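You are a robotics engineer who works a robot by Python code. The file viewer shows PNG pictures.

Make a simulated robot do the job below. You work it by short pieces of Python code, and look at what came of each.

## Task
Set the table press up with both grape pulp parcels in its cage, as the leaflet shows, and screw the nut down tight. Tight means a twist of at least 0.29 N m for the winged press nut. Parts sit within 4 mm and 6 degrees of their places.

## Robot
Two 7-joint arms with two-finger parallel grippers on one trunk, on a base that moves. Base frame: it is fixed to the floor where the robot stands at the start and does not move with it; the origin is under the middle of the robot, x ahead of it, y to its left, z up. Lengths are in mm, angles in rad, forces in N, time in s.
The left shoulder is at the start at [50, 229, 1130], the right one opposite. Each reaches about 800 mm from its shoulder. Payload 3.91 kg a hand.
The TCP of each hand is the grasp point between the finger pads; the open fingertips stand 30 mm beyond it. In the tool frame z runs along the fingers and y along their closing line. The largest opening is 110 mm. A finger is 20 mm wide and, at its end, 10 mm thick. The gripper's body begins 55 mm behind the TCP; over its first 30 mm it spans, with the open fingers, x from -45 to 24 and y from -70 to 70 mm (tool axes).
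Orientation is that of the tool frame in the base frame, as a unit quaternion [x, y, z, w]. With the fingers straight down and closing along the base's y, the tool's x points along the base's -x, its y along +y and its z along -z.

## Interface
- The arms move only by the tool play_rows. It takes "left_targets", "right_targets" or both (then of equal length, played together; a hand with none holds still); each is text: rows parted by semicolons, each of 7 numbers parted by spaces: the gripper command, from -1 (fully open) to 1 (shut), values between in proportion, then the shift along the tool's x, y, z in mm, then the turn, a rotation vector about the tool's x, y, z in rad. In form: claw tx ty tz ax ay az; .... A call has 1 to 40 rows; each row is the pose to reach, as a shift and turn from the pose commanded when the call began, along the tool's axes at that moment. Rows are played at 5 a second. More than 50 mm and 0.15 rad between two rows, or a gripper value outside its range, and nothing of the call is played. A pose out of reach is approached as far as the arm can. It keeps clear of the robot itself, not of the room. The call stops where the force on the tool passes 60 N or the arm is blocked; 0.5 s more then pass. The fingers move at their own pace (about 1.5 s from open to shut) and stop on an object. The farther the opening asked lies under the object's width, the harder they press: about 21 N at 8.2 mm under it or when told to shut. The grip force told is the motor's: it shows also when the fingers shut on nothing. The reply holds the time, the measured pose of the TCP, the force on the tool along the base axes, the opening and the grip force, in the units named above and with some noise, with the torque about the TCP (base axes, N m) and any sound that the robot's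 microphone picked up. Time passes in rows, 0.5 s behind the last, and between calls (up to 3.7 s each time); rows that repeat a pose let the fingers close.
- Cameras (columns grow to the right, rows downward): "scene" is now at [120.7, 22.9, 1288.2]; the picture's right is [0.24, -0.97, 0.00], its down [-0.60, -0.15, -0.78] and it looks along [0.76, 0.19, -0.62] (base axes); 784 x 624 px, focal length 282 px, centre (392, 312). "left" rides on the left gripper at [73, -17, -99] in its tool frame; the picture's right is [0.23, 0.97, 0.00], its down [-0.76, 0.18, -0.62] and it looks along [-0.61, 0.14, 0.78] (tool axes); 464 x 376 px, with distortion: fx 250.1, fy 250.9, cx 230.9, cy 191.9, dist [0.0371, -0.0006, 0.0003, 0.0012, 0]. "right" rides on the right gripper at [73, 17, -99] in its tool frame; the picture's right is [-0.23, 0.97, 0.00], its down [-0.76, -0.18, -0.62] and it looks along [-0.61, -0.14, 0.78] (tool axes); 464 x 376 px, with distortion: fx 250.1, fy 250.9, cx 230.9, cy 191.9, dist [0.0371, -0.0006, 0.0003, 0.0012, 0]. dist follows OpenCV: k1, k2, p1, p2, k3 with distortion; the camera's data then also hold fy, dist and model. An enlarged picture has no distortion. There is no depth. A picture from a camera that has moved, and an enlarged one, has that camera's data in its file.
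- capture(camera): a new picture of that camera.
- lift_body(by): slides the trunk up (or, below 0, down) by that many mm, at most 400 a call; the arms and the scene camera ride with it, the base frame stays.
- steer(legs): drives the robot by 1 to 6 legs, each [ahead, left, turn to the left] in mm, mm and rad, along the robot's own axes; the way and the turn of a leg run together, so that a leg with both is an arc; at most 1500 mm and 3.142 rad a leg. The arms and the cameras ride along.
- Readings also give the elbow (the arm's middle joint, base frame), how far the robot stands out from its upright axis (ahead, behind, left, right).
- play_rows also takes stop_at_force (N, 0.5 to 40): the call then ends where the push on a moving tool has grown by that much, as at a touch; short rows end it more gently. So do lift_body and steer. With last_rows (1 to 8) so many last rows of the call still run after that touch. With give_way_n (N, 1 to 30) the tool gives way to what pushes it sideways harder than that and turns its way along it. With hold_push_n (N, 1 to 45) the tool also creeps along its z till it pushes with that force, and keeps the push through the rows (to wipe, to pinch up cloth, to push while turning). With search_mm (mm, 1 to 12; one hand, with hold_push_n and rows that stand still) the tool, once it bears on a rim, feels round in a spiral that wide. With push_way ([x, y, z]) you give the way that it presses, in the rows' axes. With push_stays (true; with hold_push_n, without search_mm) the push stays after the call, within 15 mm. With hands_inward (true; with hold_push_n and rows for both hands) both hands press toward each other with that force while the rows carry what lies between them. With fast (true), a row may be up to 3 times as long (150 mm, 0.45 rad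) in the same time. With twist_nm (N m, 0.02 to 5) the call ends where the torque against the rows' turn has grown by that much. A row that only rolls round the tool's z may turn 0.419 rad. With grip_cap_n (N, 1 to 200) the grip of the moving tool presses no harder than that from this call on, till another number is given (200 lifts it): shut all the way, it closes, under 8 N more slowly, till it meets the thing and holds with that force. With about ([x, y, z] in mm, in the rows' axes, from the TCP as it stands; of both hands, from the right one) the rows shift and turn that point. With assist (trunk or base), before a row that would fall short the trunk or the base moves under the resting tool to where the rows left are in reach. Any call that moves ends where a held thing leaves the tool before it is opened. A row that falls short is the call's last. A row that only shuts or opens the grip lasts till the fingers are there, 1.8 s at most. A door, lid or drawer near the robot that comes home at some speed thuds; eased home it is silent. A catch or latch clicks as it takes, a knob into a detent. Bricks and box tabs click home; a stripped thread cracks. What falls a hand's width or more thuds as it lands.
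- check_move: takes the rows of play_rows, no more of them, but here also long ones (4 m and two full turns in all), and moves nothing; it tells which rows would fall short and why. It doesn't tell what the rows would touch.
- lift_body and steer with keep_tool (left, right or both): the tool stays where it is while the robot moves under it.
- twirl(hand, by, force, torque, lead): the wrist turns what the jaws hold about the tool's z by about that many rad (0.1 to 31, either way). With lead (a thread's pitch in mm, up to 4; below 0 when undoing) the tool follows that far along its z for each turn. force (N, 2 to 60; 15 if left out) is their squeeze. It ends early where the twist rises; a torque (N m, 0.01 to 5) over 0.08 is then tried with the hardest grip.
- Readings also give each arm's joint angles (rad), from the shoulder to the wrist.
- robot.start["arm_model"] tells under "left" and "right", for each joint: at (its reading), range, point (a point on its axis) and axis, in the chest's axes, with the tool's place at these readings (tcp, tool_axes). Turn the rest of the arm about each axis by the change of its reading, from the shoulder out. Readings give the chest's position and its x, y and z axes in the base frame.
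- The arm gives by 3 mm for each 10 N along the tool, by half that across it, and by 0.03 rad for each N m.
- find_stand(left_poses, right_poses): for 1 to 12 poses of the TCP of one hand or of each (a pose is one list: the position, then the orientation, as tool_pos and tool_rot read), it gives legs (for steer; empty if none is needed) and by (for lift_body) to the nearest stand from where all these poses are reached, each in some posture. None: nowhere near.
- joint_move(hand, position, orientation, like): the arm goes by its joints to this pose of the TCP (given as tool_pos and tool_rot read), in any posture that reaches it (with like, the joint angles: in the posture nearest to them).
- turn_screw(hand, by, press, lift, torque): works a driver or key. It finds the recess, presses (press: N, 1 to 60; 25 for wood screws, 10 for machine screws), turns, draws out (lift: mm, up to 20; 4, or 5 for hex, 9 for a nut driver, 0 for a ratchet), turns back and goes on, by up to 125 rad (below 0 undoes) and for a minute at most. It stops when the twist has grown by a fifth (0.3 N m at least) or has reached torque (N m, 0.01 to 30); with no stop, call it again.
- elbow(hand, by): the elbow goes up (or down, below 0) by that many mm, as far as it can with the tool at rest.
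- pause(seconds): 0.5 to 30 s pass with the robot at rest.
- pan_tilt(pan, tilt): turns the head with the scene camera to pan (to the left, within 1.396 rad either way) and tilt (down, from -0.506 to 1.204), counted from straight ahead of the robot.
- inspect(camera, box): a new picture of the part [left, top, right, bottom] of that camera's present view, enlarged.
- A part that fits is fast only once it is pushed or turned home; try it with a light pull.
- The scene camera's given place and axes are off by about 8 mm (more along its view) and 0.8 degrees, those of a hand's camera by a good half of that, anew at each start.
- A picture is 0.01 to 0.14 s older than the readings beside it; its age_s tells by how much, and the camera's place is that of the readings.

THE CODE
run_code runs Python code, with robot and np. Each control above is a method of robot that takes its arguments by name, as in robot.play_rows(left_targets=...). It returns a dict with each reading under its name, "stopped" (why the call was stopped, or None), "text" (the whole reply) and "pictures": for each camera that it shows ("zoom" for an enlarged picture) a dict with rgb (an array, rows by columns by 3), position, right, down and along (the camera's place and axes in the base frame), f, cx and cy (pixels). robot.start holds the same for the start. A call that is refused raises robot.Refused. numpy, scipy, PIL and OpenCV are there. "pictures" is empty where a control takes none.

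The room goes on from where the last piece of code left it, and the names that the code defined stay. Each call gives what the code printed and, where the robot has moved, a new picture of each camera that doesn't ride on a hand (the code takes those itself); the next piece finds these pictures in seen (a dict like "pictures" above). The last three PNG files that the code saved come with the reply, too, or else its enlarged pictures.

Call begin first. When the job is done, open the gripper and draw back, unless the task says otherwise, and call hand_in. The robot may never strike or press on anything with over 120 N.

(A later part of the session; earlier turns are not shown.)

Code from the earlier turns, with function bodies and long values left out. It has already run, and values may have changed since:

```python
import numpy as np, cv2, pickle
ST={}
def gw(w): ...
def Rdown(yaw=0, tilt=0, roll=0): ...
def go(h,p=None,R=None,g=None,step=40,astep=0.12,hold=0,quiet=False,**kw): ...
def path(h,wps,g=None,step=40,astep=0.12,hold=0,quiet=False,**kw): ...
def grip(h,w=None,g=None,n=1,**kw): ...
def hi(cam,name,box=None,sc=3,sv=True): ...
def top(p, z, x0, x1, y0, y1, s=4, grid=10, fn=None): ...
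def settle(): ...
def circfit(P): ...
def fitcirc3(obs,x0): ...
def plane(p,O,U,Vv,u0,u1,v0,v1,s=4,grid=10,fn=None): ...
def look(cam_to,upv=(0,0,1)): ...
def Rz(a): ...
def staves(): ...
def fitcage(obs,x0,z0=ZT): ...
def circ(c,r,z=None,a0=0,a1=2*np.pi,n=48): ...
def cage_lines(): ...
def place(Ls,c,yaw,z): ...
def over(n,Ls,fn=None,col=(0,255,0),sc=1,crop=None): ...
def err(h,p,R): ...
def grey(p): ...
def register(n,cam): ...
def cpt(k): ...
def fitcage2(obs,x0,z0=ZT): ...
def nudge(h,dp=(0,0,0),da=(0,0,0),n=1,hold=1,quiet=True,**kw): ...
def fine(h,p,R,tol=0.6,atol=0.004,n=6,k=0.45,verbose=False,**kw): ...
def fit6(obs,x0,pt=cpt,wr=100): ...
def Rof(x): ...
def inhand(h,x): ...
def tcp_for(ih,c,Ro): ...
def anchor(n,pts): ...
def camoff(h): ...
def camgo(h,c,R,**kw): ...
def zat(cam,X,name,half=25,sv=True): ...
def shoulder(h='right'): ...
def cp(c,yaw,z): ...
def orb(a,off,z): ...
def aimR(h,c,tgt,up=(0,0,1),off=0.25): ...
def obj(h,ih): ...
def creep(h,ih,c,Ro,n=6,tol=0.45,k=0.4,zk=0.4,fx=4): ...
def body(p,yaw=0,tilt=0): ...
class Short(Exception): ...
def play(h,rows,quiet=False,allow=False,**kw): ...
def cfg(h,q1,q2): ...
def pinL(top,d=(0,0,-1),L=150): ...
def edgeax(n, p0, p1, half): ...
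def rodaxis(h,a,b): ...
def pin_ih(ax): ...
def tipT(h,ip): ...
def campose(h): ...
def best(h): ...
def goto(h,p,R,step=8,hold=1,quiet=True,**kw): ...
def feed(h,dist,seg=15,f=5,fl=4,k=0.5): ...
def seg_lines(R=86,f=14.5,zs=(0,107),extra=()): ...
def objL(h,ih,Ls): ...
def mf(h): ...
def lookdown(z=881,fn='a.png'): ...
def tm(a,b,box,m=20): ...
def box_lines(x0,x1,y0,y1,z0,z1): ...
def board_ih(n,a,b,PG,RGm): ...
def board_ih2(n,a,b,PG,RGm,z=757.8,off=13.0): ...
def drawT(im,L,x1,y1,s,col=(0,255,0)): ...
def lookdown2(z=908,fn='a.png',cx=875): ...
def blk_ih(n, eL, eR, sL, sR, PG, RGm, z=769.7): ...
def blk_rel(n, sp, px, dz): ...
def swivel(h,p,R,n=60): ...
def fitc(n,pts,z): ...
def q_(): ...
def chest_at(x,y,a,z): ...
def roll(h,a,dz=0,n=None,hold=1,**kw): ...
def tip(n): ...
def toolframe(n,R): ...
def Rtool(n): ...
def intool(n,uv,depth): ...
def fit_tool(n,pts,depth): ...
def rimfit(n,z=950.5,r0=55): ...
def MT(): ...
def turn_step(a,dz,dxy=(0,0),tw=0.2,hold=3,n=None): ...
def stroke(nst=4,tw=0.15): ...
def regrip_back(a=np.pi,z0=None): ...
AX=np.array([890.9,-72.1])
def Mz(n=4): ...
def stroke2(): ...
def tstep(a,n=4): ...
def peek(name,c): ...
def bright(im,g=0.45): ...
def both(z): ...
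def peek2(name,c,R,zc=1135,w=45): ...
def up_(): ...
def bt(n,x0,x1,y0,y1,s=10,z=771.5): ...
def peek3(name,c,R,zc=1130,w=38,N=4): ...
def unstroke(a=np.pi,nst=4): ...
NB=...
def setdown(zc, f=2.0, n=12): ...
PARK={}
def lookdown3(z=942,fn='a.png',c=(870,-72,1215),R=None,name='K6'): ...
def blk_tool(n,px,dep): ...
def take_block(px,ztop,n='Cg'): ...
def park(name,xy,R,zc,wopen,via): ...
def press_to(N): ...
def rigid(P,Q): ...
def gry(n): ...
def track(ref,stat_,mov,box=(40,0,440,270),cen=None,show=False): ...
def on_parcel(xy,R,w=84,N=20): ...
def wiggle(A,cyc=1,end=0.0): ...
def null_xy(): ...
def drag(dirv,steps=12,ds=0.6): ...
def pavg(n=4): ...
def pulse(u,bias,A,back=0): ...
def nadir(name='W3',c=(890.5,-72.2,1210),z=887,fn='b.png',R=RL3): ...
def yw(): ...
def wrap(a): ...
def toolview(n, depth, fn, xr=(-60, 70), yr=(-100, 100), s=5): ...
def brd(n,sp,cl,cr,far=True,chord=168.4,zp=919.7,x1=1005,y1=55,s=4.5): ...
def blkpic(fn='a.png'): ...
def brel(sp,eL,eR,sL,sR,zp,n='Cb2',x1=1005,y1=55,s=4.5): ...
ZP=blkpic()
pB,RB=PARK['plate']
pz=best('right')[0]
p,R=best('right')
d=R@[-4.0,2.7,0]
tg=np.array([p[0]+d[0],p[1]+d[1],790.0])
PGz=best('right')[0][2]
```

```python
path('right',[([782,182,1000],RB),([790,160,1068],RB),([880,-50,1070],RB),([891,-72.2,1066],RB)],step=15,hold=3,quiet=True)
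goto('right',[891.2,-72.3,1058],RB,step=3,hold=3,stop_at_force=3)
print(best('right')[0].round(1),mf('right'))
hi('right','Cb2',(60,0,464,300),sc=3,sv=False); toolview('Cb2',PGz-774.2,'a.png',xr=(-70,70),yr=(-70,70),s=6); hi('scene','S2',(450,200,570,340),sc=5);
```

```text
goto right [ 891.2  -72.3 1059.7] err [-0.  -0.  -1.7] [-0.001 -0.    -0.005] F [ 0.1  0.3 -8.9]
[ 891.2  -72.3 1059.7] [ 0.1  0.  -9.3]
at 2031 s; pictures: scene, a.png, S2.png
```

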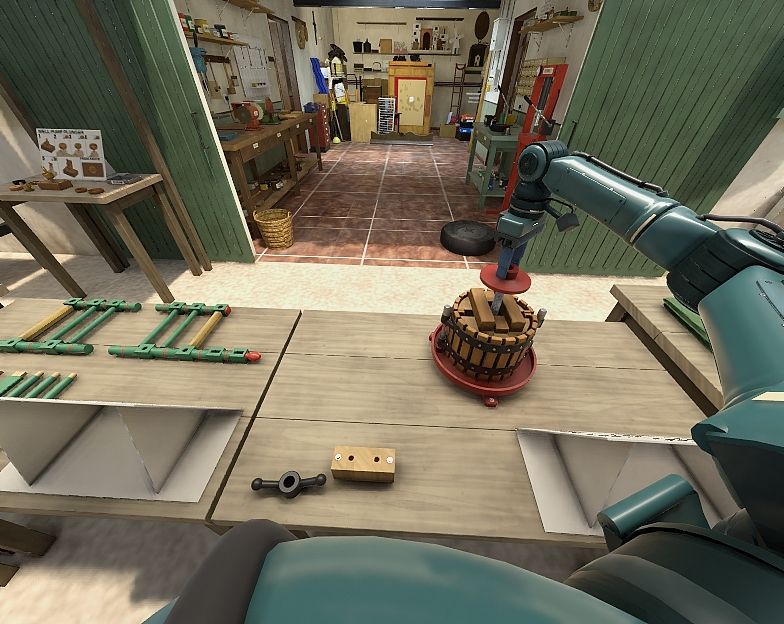

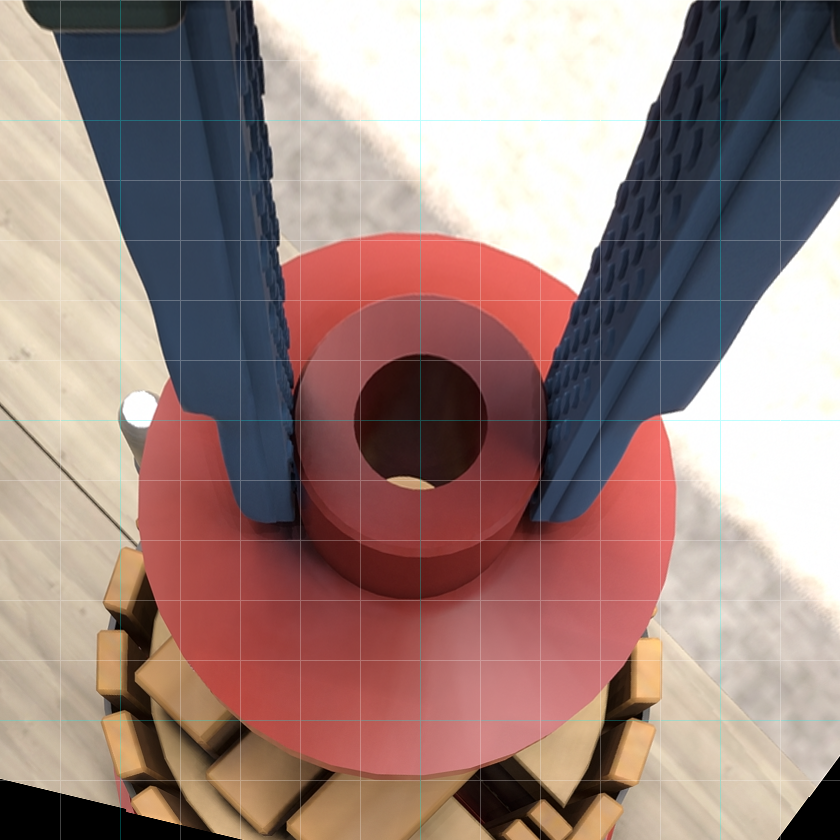

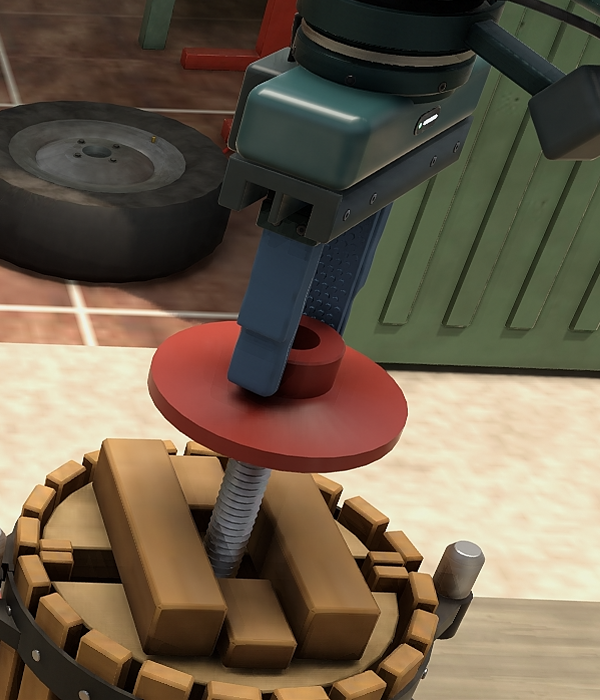

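```python
AXY=np.array([891.1,-72.2])
def plate_feed(zend,dz=2.0,W=-9.0,hang=4.0):
    for i in range(45):
        p=best('right')[0]; F=mf('right')
        if p[2]<=zend: return 'end'
        if F[2]>W+hang: return 'carried'
        c=np.clip(F[:2]*0.3,-0.6,0.6)*(np.abs(F[:2])>0.7) if np.hypot(*F[:2])>0.9 else np.clip((AXY-p[:2])*0.25,-0.4,0.4)
        nudge('right',[c[0],c[1],-dz],hold=2); print(best('right')[0].round(1),mf('right'),MT())
print(plate_feed(1025))
```

```text
[ 891.5  -72.4 1058.4] [-0.3  0.2 -8.5] [-0.03 -0.03  0.  ]
[ 891.9  -71.7 1056.6] [-0.  -0.2 -9.1] [ 0.   -0.04  0.  ]
[ 891.2  -71.9 1054.3] [-0.1 -0.1 -8.9] [-0.01  0.01  0.  ]
[ 890.2  -72.4 1051.4] [-0.1 -0.3 -9.1] [0.03 0.01 0.  ]
[ 890.9  -73.  1049.2] [ 0.2  0.4 -8.9] [ 0.03 -0.03  0.  ]
[ 890.4  -72.7 1047.7] [ 0.1  0.1 -8.9] [-0.02  0.    0.02]
[ 890.4  -72.2 1045.4] [ 0.1 -0.  -9.3] [0.02 0.04 0.03]
[ 891.6  -71.6 1043. ] [ 0.3  0.6 -8.9] [ 0.02 -0.    0.  ]
[ 891.   -72.  1042.6] [-0.6  0.1 -9.2] [ 0.01 -0.   -0.02]
[ 892.3  -72.8 1040.6] [-0.1 -0.2 -8.8] [-0.01  0.04 -0.01]
[ 890.4  -71.9 1038. ] [ 0.2  0.2 -9. ] [-0.   -0.01 -0.01]
[ 891.2  -72.5 1036.1] [ 0.5  0.2 -9. ] [0.03 0.01 0.01]
[ 892.2  -72.1 1034.6] [-0.1 -0.3 -8.7] [ 0.01  0.01 -0.04]
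[ 891.   -72.5 1032.7] [-0.   0.1 -8.9] [-0.01 -0.01  0.  ]
[ 890.5  -72.4 1030.6] [-0.1  0.2 -9.1] [-0.01 -0.02 -0.01]
[ 891.5  -71.6 1028. ] [-0.3  0.1 -8.9] [ 0.04 -0.02  0.01]
[ 891.5  -72.3 1026. ] [ 0.5 -0.1 -9.3] [-0.02  0.01  0.01]
[ 891.2  -72.1 1023.8] [ 0.   0.1 -9.3] [-0.01  0.02 -0.04]
end
at 2044 s; pictures: scene
```

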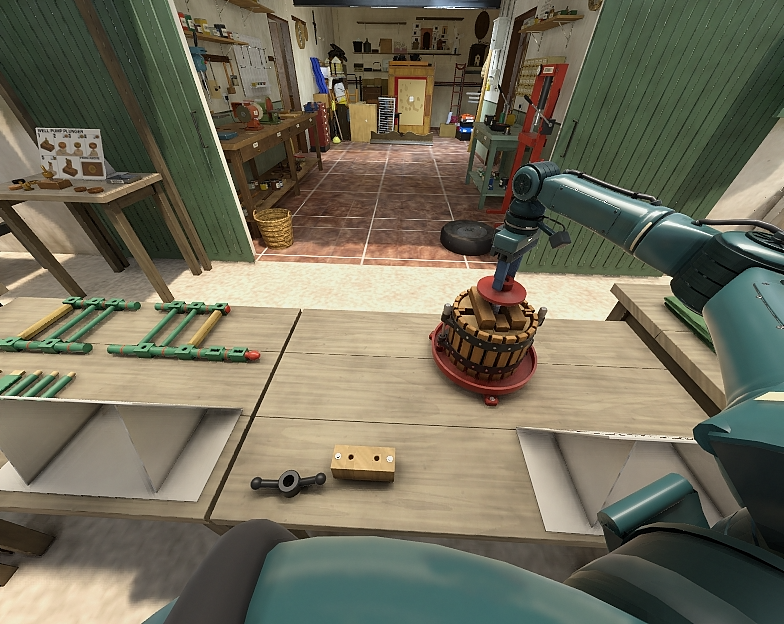

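```python
print(plate_feed(997)); print(plate_feed(988,dz=1.0,hang=7.0))
hi('right','Cb2',(60,0,464,300),sc=3,sv=False); toolview('Cb2',PGz-774.2,'a.png',xr=(-70,70),yr=(-70,70),s=6);
```

```text
[ 891.6  -72.2 1021.5] [ 0.2  0.1 -9.1] [-0.02  0.   -0.02]
[ 892.   -71.2 1018.6] [ 0.3  0.3 -8.6] [ 0.04 -0.01  0.02]
[ 891.6  -71.7 1016.5] [ 0.1 -0.1 -9. ] [-0.03 -0.    0.  ]
[ 890.7  -71.5 1013.7] [-0.4 -0.3 -8.7] [-0.02 -0.03  0.01]
[ 891.3  -73.  1012.5] [ 0.1 -0.1 -9. ] [ 0.02 -0.   -0.01]
[ 889.7  -72.1 1010.6] [-0.2 -0.1 -8.8] [-0.01  0.02  0.01]
[ 891.3  -72.  1009.1] [ 0.2 -0.  -9. ] [-0.01  0.01  0.  ]
[ 891.7  -72.2 1007.3] [ 0.2  0.  -8.4] [-0.02  0.    0.  ]
[ 891.4  -72.3 1005. ] [-0.5 -0.  -9. ] [-0.01  0.   -0.02]
[ 890.9  -71.7 1002.8] [ 0.2  0.1 -8.5] [-0.03 -0.    0.  ]
[ 890.3  -71.6 1000.5] [-0.4 -0.3 -9. ] [-0.01  0.01  0.  ]
[890.2 -71.8 998.7] [ 0.   0.5 -9.2] [0.02 0.03 0.02]
[890.7 -72.1 997.4] [-0.4  0.1 -8.7] [0.   0.   0.01]
[890.5 -72.4 995.1] [-0.3 -0.2 -8.9] [-0.03  0.02  0.04]
end
[890.3 -71.8 993.7] [ 0.   0.3 -8.9] [-0.01 -0.01  0.  ]
[890.7 -72.1 992.1] [-0.2  0.2 -8.6] [ 0.05  0.   -0.04]
[891.5 -73.2 992.6] [-0.1  0.1 -8.5] [-0.02  0.05 -0.04]
[890.7 -72.  992.1] [ 0.6 -0.5 -5.8] [ 0.01 -0.    0.01]
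[890.7 -72.2 992.4] [-0.7 -0.2 -3. ] [-0.    0.03  0.02]
[890.8 -72.4 992.4] [-0.5  0.2 -2.5] [-0.05  0.03  0.  ]
[890.7 -72.  992.4] [-0.4  0.5 -0.8] [0.01 0.06 0.01]
carried
at 2059 s; pictures: scene, a.png
```

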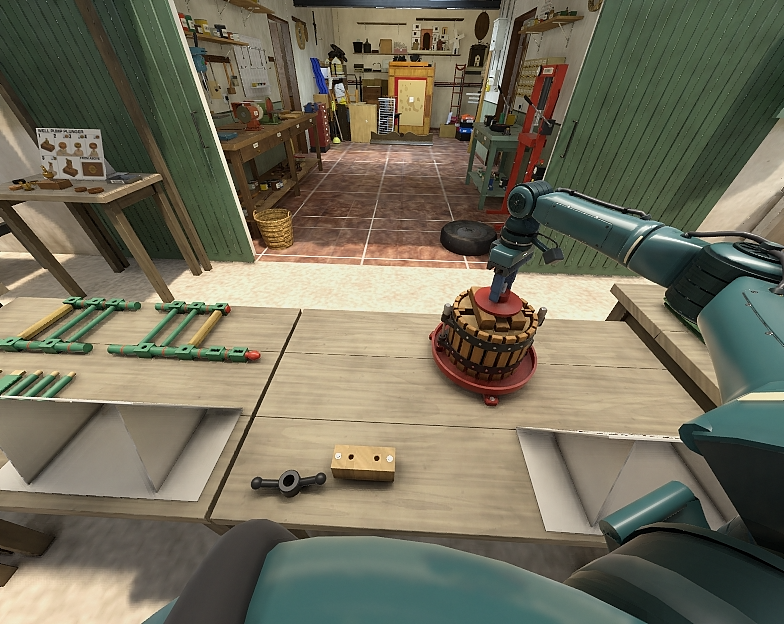

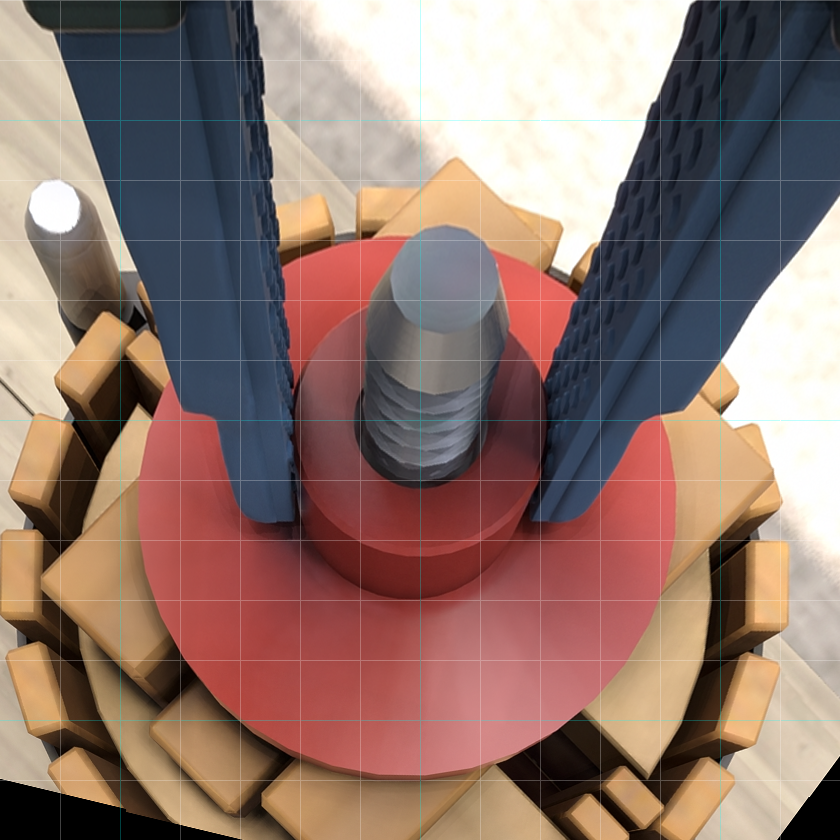

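```python
grip('right',48,n=2,quiet=True); grip('right',62,n=2,quiet=True)
nudge('right',[0,0,30],n=4,hold=0); nudge('right',[0,0,60],n=3,hold=0)
pB,RB=PARK['nut']
path('right',[([760,120,1080],Rdown(1.2,0)),([560,330,980],RB),(pB+[0,0,100],RB)],g=gw(60),step=30,hold=2,quiet=True); q_()
goto('right',pB+[0,0,35],RB,step=12,hold=3)
hi('right','Cg',(60,0,464,300),sc=3,sv=False); pz=best('right')[0]; print(pz.round(1)); toolview('Cg',pz[2]-765.5,'a.png',xr=(-80,80),yr=(-60,60),s=6)
toolview('Nk',778.6-765.5,'b.png',xr=(-80,80),yr=(-60,60),s=6)
print(AX,NB)
```

```text
[ 1.26  0.06 -1.66  1.57  1.26 -1.48  0.26] [ 630.   72. 1106.]
  goto right [534.8 350.2 812.7] err [2.4 2.2 0.9] [ 0.002 -0.001 -0.001] F [ 0.1 -0.2 -0.5]
[534.8 350.2 812.7]
[890.9 -72.1] 990.6
at 2071 s; pictures: scene, a.png, b.png
```

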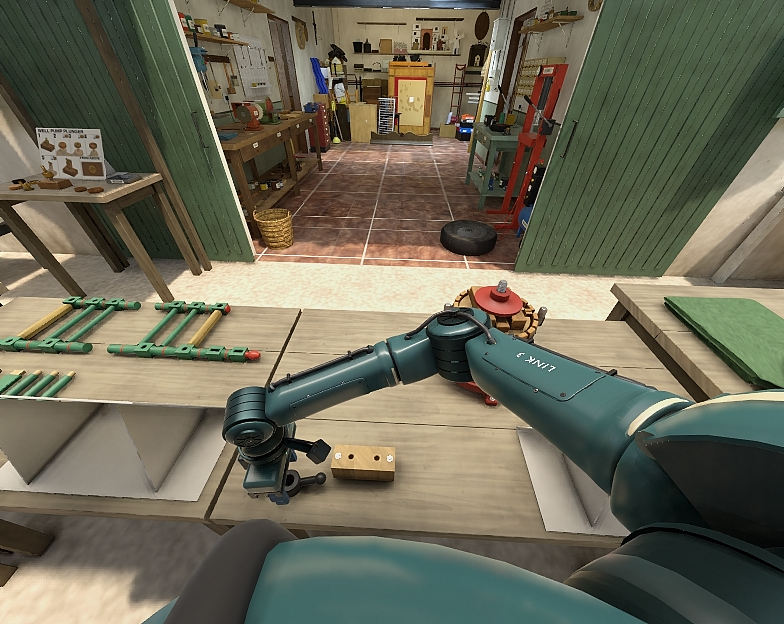

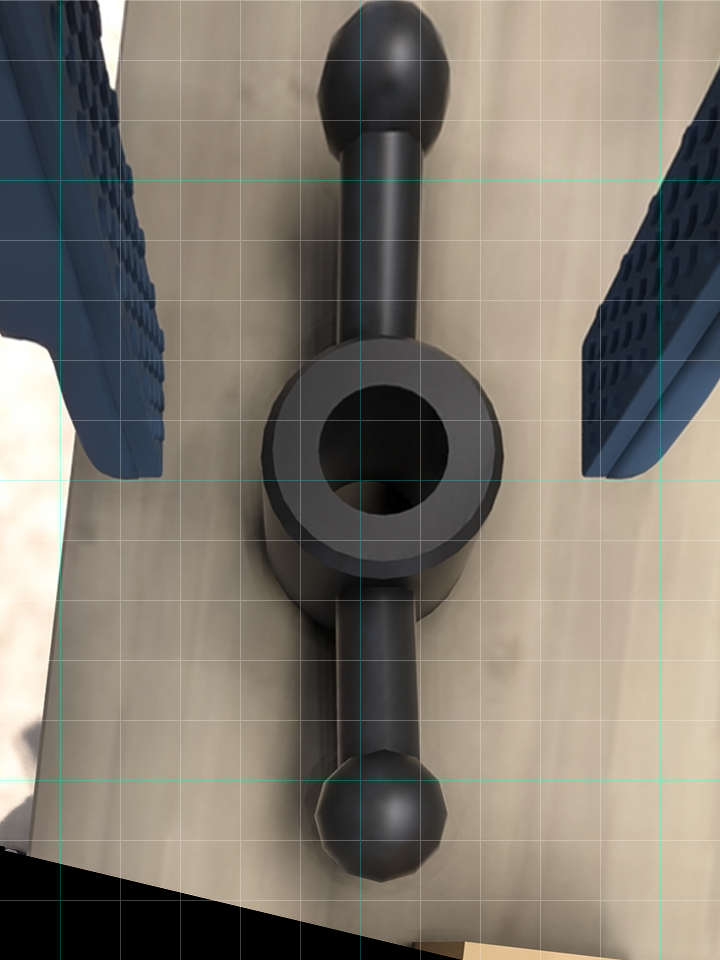

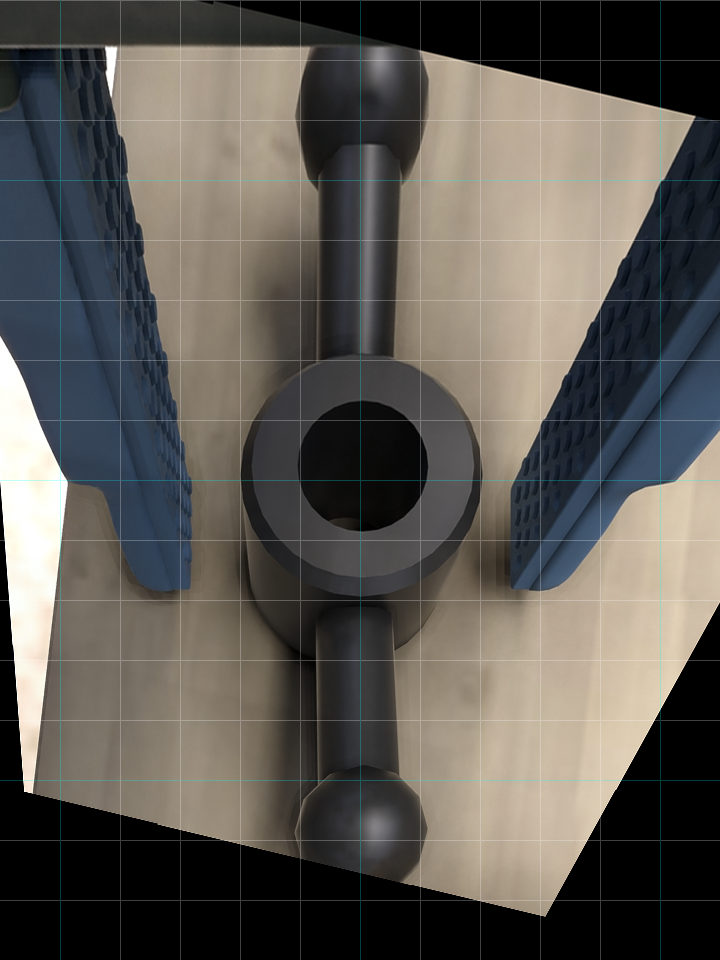

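```python
p,R=best('right'); d=R@[-5.0,-3.9,0]; tg=np.array([p[0]+d[0],p[1]+d[1],778.6]); print(tg.round(1))
goto('right',tg+[0,0,8],RB,step=6,hold=2,stop_at_force=3); goto('right',tg,RB,step=3,hold=3,stop_at_force=3)
hi('right','Cg',(60,0,464,300),sc=3,sv=False); pz=best('right')[0]; print(pz.round(1)); toolview('Cg',pz[2]-765.5,'a.png',xr=(-80,80),yr=(-60,60),s=6);
```

```text
[538.1 355.7 778.6]
  goto right [537.6 355.9 785.8] err [ 0.5 -0.3  0.8] [ 0.    -0.003 -0.003] F [-0.9 -0.7  0.2]
  goto right [539.9 357.  780.5] err [-1.8 -1.4 -1.9] [ 0.    -0.002 -0.003] F [-0.  -0.2 -0.3]
[539.9 357.  780.5]
at 2074 s; pictures: scene, a.png
```

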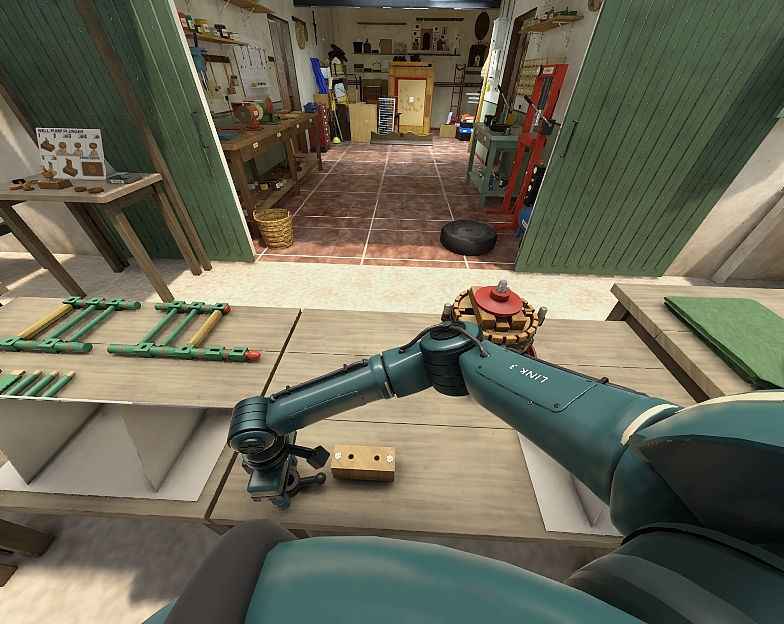

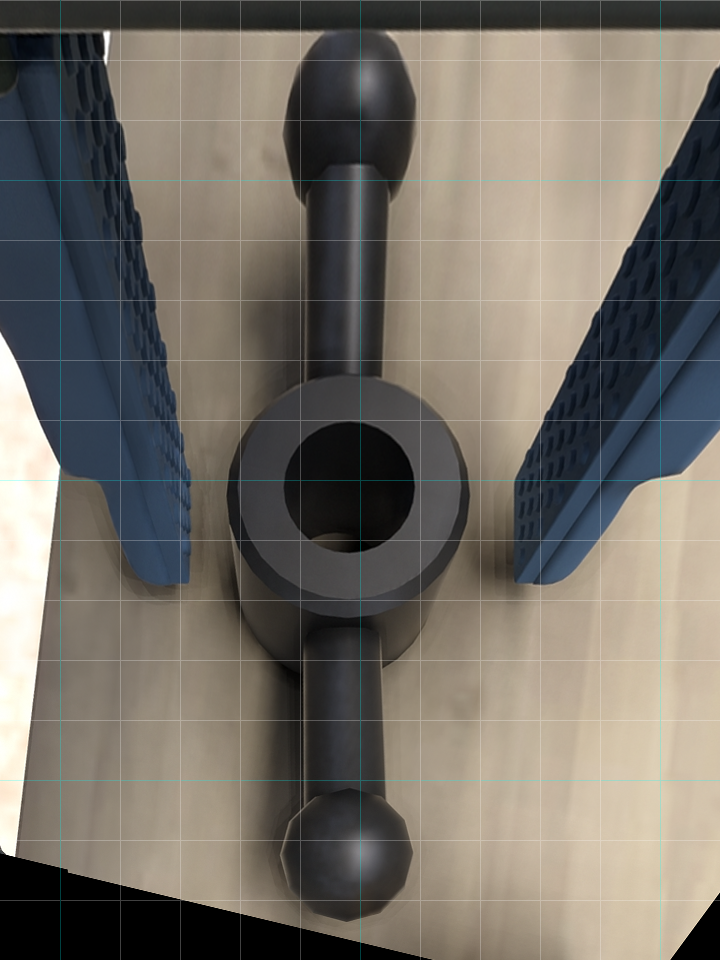

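```python
p,R=best('right'); d=R@[1.1,1.7,0]; nudge('right',[d[0],d[1],-1.7],n=2,hold=3); print(best('right')[0].round(1))
grip('right',44,n=2,quiet=True); grip('right',g=1,n=3,quiet=True); nudge('right',hold=3); PGz=best('right')[0][2]; print(mf('right'),ST['right_grip_width'],best('right')[0].round(1))
nudge('right',[0,0,25],n=5,hold=3); print(mf('right'))
hi('right','Cb',(60,0,464,300),sc=3,sv=False); toolview('Cb',PGz-765.5,'a.png',xr=(-80,80),yr=(-60,60),s=6);
```

```text
[537.7 355.  777.1]
[-0.7  0.  -0.1] 37.7 [537.5 355.2 777.9]
[ 0.2 -0.1 -2.9]
at 2080 s; pictures: scene, a.png
```

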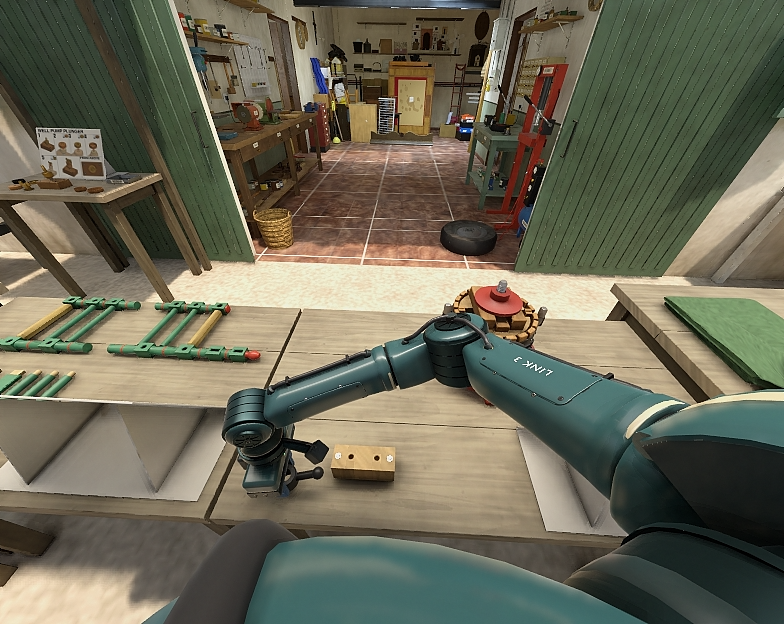

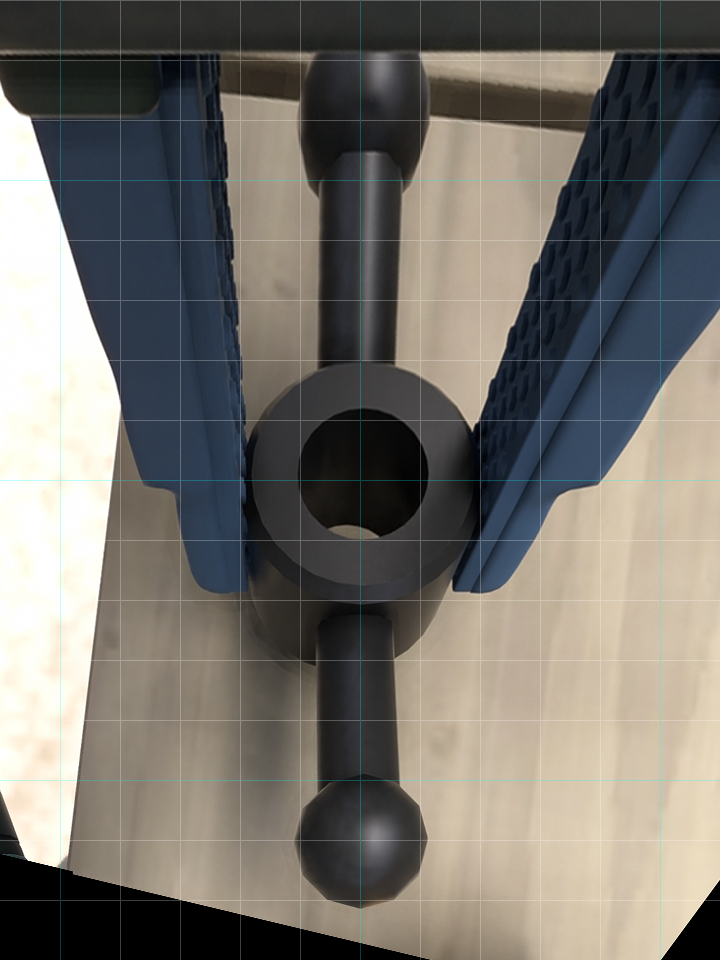

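```python
R3=Rdown(3.0,0)
path('right',[([540,350,960],RB),([720,150,1075],Rdown(2.3,0)),([870,-55,1080],R3),([891.4,-72.1,1070],R3)],step=25,hold=3,quiet=True); q_()
goto('right',[891.4,-72.1,1050],R3,step=4,hold=3,stop_at_force=3)
goto('right',[891.4,-72.1,1046],R3,step=2,hold=3,stop_at_force=3)
hi('right','Cb2',(60,0,464,300),sc=3,sv=False); toolview('Cb2',best('right')[0][2]-976.7,'a.png',xr=(-80,80),yr=(-70,70),s=6); hi('scene','S2',(450,200,570,340),sc=5); print(best('right')[0].round(1),mf('right'))
```

```text
[ 1.55  1.02 -1.33  1.17  1.47 -1.77 -2.45] [ 625. -210. 1201.]
  goto right [ 891.2  -73.3 1048.4] err [0.2 1.2 1.6] [-0.002 -0.006  0.002] F [ 0.2  1.  -3.3]
  goto right [ 890.8  -72.6 1047.4] err [ 0.6  0.5 -1.4] [-0.002  0.004  0.003] F [ 0.2  0.2 -2.9]
[ 890.8  -72.6 1047.4] [ 0.2 -0.2 -3.4]
at 2090 s; pictures: scene, a.png, S2.png
```

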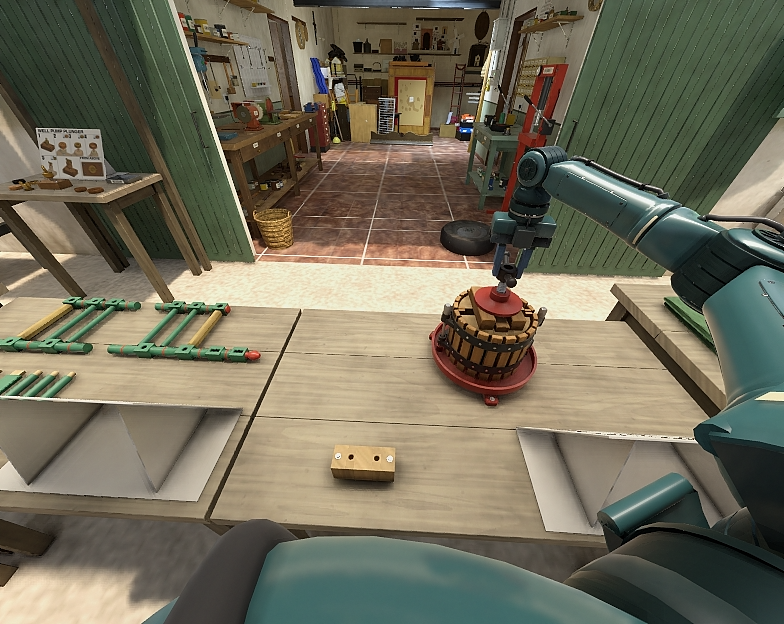

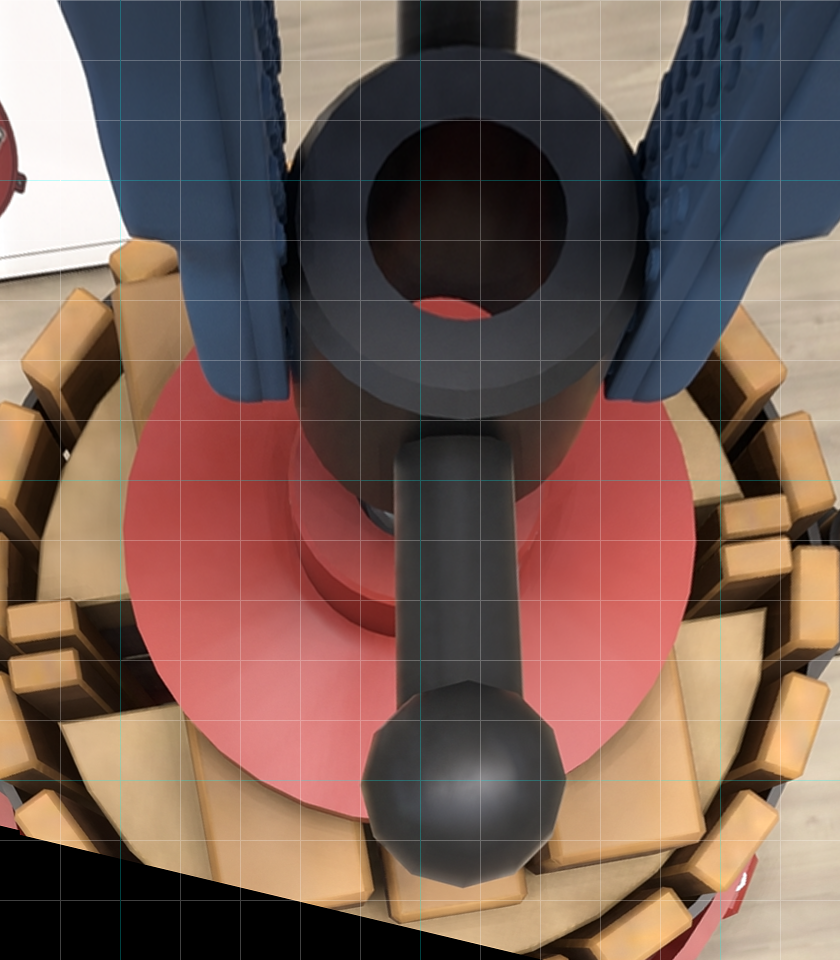

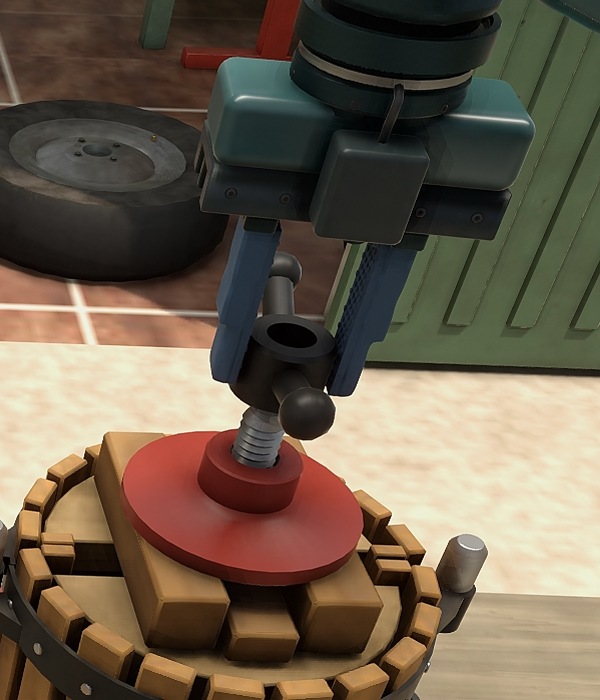

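```python
AXN=np.array([891.4,-72.1])
for i in range(18):
    p=best('right')[0]; F=mf('right')
    if F[2]>0.5 or p[2]<1027.5: break
    c=np.clip(F[:2]*0.3,-0.6,0.6)*(np.abs(F[:2])>0.7) if np.hypot(*F[:2])>0.9 else np.clip((AXN-p[:2])*0.25,-0.4,0.4)
    nudge('right',[c[0],c[1],-1.5 if p[2]>1033 else -1.0],hold=2); print(best('right')[0].round(1),mf('right'),MT())
```

```text
[ 891.6  -71.2 1045.4] [-0.4 -0.1 -3.1] [-0.   -0.01  0.02]
[ 891.9  -72.4 1044. ] [-0.2  0.3 -3.3] [ 0.    0.   -0.04]
[ 891.9  -72.7 1042.2] [-0.1 -0.1 -3.3] [-0.   -0.02 -0.01]
[ 891.9  -71.7 1040.7] [-0.3 -0.  -3.4] [ 0.04 -0.01 -0.02]
[ 891.5  -71.5 1038.9] [-0.1  0.1 -3.2] [ 0.04  0.01 -0.03]
[ 891.4  -72.3 1038.3] [-0.2  0.1 -1.2] [0.   0.07 0.  ]
[ 890.7  -71.9 1037.8] [-1.8 -0.1  0.4] [ 0.02  0.14 -0.02]
[ 890.7  -71.6 1034.2] [-2.8  0.7 -3.1] [ 0.02  0.11 -0.01]
[ 890.4  -72.4 1032.6] [-0.9  0.  -3.8] [-0.    0.05  0.01]
[ 890.4  -72.2 1032.9] [-2.8  0.3 -3. ] [0.02 0.12 0.02]
[ 890.6  -72.3 1032.3] [-3.7  0.1 -2.8] [0.04 0.15 0.02]
[ 890.   -72.1 1030.5] [-2.3  0.2 -2.5] [-0.12 -0.13  0.  ]
[ 890.   -71.9 1030.8] [-0.8  1.8 -1.2] [ 0.04 -0.03  0.03]
[ 890.1  -71.7 1030.8] [0.9 0.5 1.9] [ 0.01 -0.    0.01]
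at 2100 s; pictures: scene
```

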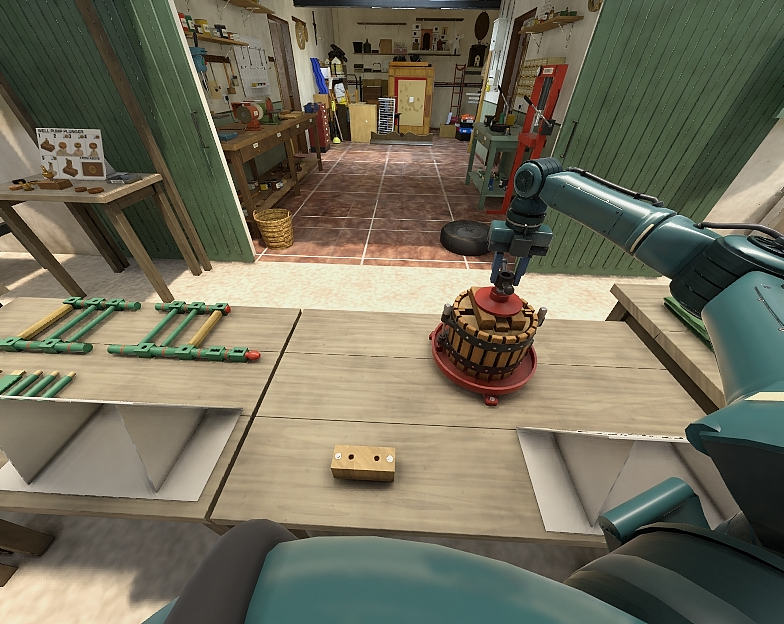

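```python
hi('right','Cb2',(60,0,464,300),sc=3,sv=False); toolview('Cb2',PGz-765.5,'a.png',xr=(-80,80),yr=(-60,60),s=6)
F=mf('right')
for i in range(6):
    dz=0.5+np.clip((1.5-F[2])*0.2,-0.8,0.8)
    r,F=turn_step(np.pi/4,dz,np.clip(F[:2]*0.12,-0.5,0.5),tw=0.15)
    if r['stopped'] or np.linalg.norm(F)>14 or MT()[2]>0.16: break
hi('right','Cb3',(60,0,464,300),sc=3,sv=False); toolview('Cb3',PGz-765.5,'b.png',xr=(-80,80),yr=(-60,60),s=6);
```

```text
q7 -1.67 [ 890.1  -71.  1030.6] [ 0.002 -0.002] [4.4 1.2 2.3] [-0.02  0.1   0.02] w 37.7 
q7 -0.89 [ 891.9  -70.1 1029.5] [ 0.002 -0.001] [6.3 4.8 0.1] [-0.14  0.01  0.01] w 37.7 
q7 -0.10 [ 892.8  -71.  1029.3] [0.007 0.003] [9.7 0.7 2.6] [0.04 0.08 0.08] w 37.7 
q7 0.68 [ 891.7  -72.2 1028.5] [ 0.011 -0.002] [ 7.9 -2.   2.1] [ 0.04 -0.06  0.06] w 37.7 
q7 1.46 [ 891.7  -73.3 1028.2] [ 0.011 -0.011] [ 6.3 -2.4  1.1] [-0.3   0.13  0.03] w 37.7 
q7 2.24 [ 890.5  -73.5 1027.9] [-0.002 -0.014] [-0.5 -4.6  1.5] [-0.17  0.2   0.01] w 37.7
at 2111 s; pictures: scene, a.png, b.png
```

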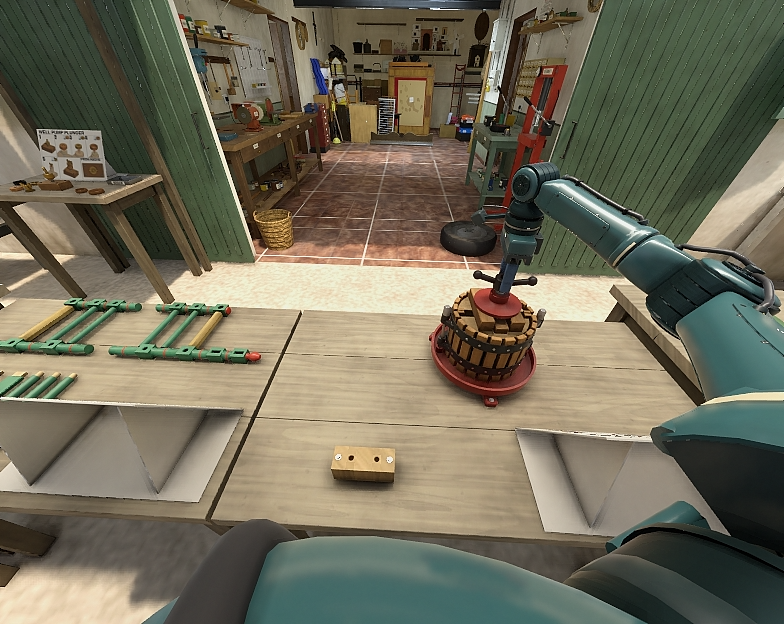

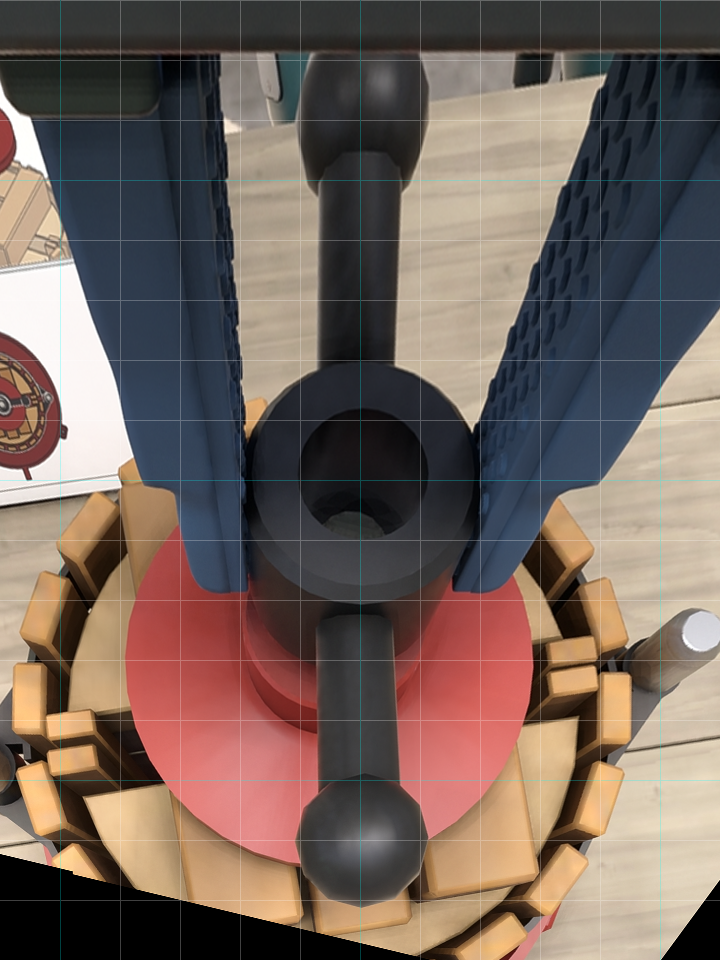

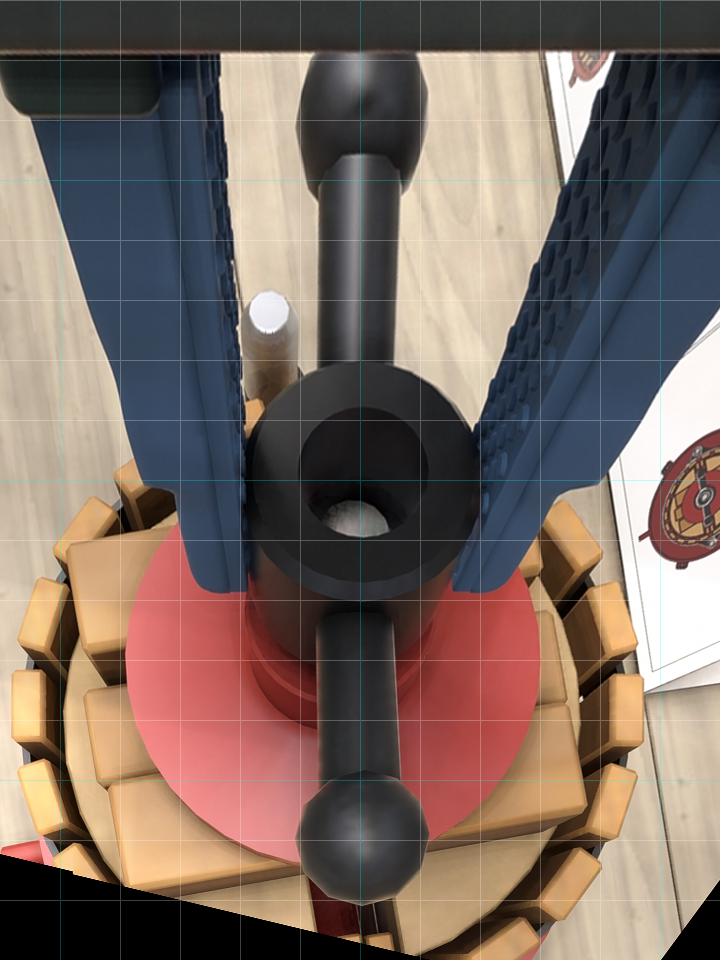

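```python
nudge('right',[0,-1.2,0],hold=3); print(best('right')[0].round(1),mf('right'))
nudge('right',[0,0,4],n=4,hold=3); print('pull',best('right')[0].round(1),mf('right'))
nudge('right',[0,0,-3.2],n=3,hold=3); print(best('right')[0].round(1),mf('right'),MT())
```

```text
[ 890.5  -73.7 1027.9] [-0.3 -2.6  1.2]
pull [ 890.6  -73.8 1027.5] [ 0.5 -1.6 -6. ]
[ 890.6  -73.6 1027.6] [ 0.4 -2.3 -1.1] [-0.23  0.32 -0.02]
at 2115 s; pictures: scene
```

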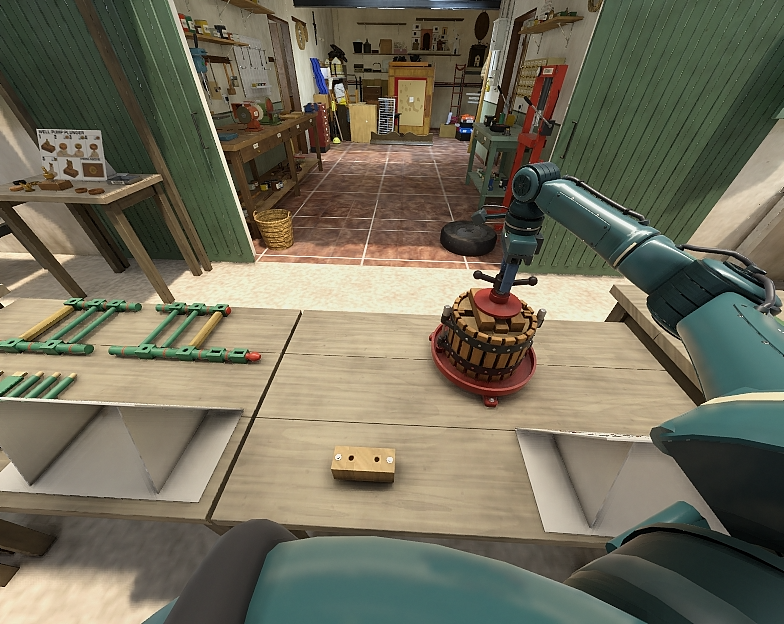

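```python
NB=989.3
for k in range(3):
    if not regrip_back(z0=NB+39): break
    ok=stroke(); NB-=2; print('stroke',k+1,ok,NB)
    if not ok: break
hi('scene','S2',(450,200,570,340),sc=5);
```

```text
back: q7 -0.89 [ 889.9  -72.2 1029.7] [-0.002 -0.002] None
grip [3.5 0.  0. ] [0.02 0.04 0.03] 37.9
q7 -0.12 [ 891.2  -72.7 1029.3] [ 0.    -0.003] [-0.3 -0.5 -0. ] [-0.01  0.15 -0.06] w 37.9 
q7 0.67 [ 891.5  -72.8 1028.2] [-0.002 -0.002] [-3.5 -0.2  1.3] [0.07 0.03 0.08] w 37.9 
q7 1.45 [ 890.6  -72.2 1027.5] [-0.003  0.   ] [ 3.3 -1.6  3. ] [0.03 0.08 0.04] w 37.9 
q7 2.23 [ 890.8  -71.8 1027.2] [-0.002  0.002] [-0.   2.5 -0.3] [ 0.04 -0.05  0.02] w 37.9 
stroke 1 True 987.3
back: q7 -0.90 [ 892.1  -72.3 1027.3] [-0.001  0.002] None
grip [-2.6  0.6 -0.2] [0.02 0.16 0.  ] 37.9
q7 -0.12 [ 891.2  -71.4 1026.2] [-0.002  0.002] [ 0.5  0.3 -0.1] [ 0.03 -0.05 -0.06] w 37.9 
q7 0.67 [ 891.2  -72.3 1025.9] [0.    0.002] [ 3.9 -2.2  2.4] [-0.01  0.01  0.06] w 37.9 
q7 1.45 [ 891.   -73.  1026.6] [ 0.001 -0.001] [-1.3 -2.2  2.6] [ 0.07 -0.13  0.07] w 37.9 
q7 2.23 [ 891.1  -73.  1025.6] [ 0.004 -0.001] [-2.7 -1.   0.2] [-0.04 -0.1   0.03] w 37.9 
stroke 2 True 985.3
back: q7 -0.90 [ 891.1  -72.6 1025.3] [0.002 0.003] None
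grip [ 0.2 -0.1  0.2] [-0.03 -0.03  0.02] 37.9
q7 -0.12 [ 890.8  -72.3 1024.7] [-0.003 -0.008] [-3.5 -0.2 -0. ] [-0.04 -0.03  0.07] w 37.9 
q7 0.67 [ 890.7  -71.9 1024.3] [-0.004  0.   ] [-0.1  0.2  0.2] [-0.16 -0.15  0.03] w 37.9 
q7 1.45 [ 891.1  -71.8 1023.6] [-0.003  0.001] [0.4 3.7 0.7] [0.21 0.03 0.02] w 37.9 
q7 2.23 [ 891.6  -71.2 1023. ] [-0.002 -0.   ] [-0.2  0.3 -0.1] [ 0.2   0.   -0.06] w 37.9 
stroke 3 True 983.3
at 2165 s; pictures: scene, S2.png
```

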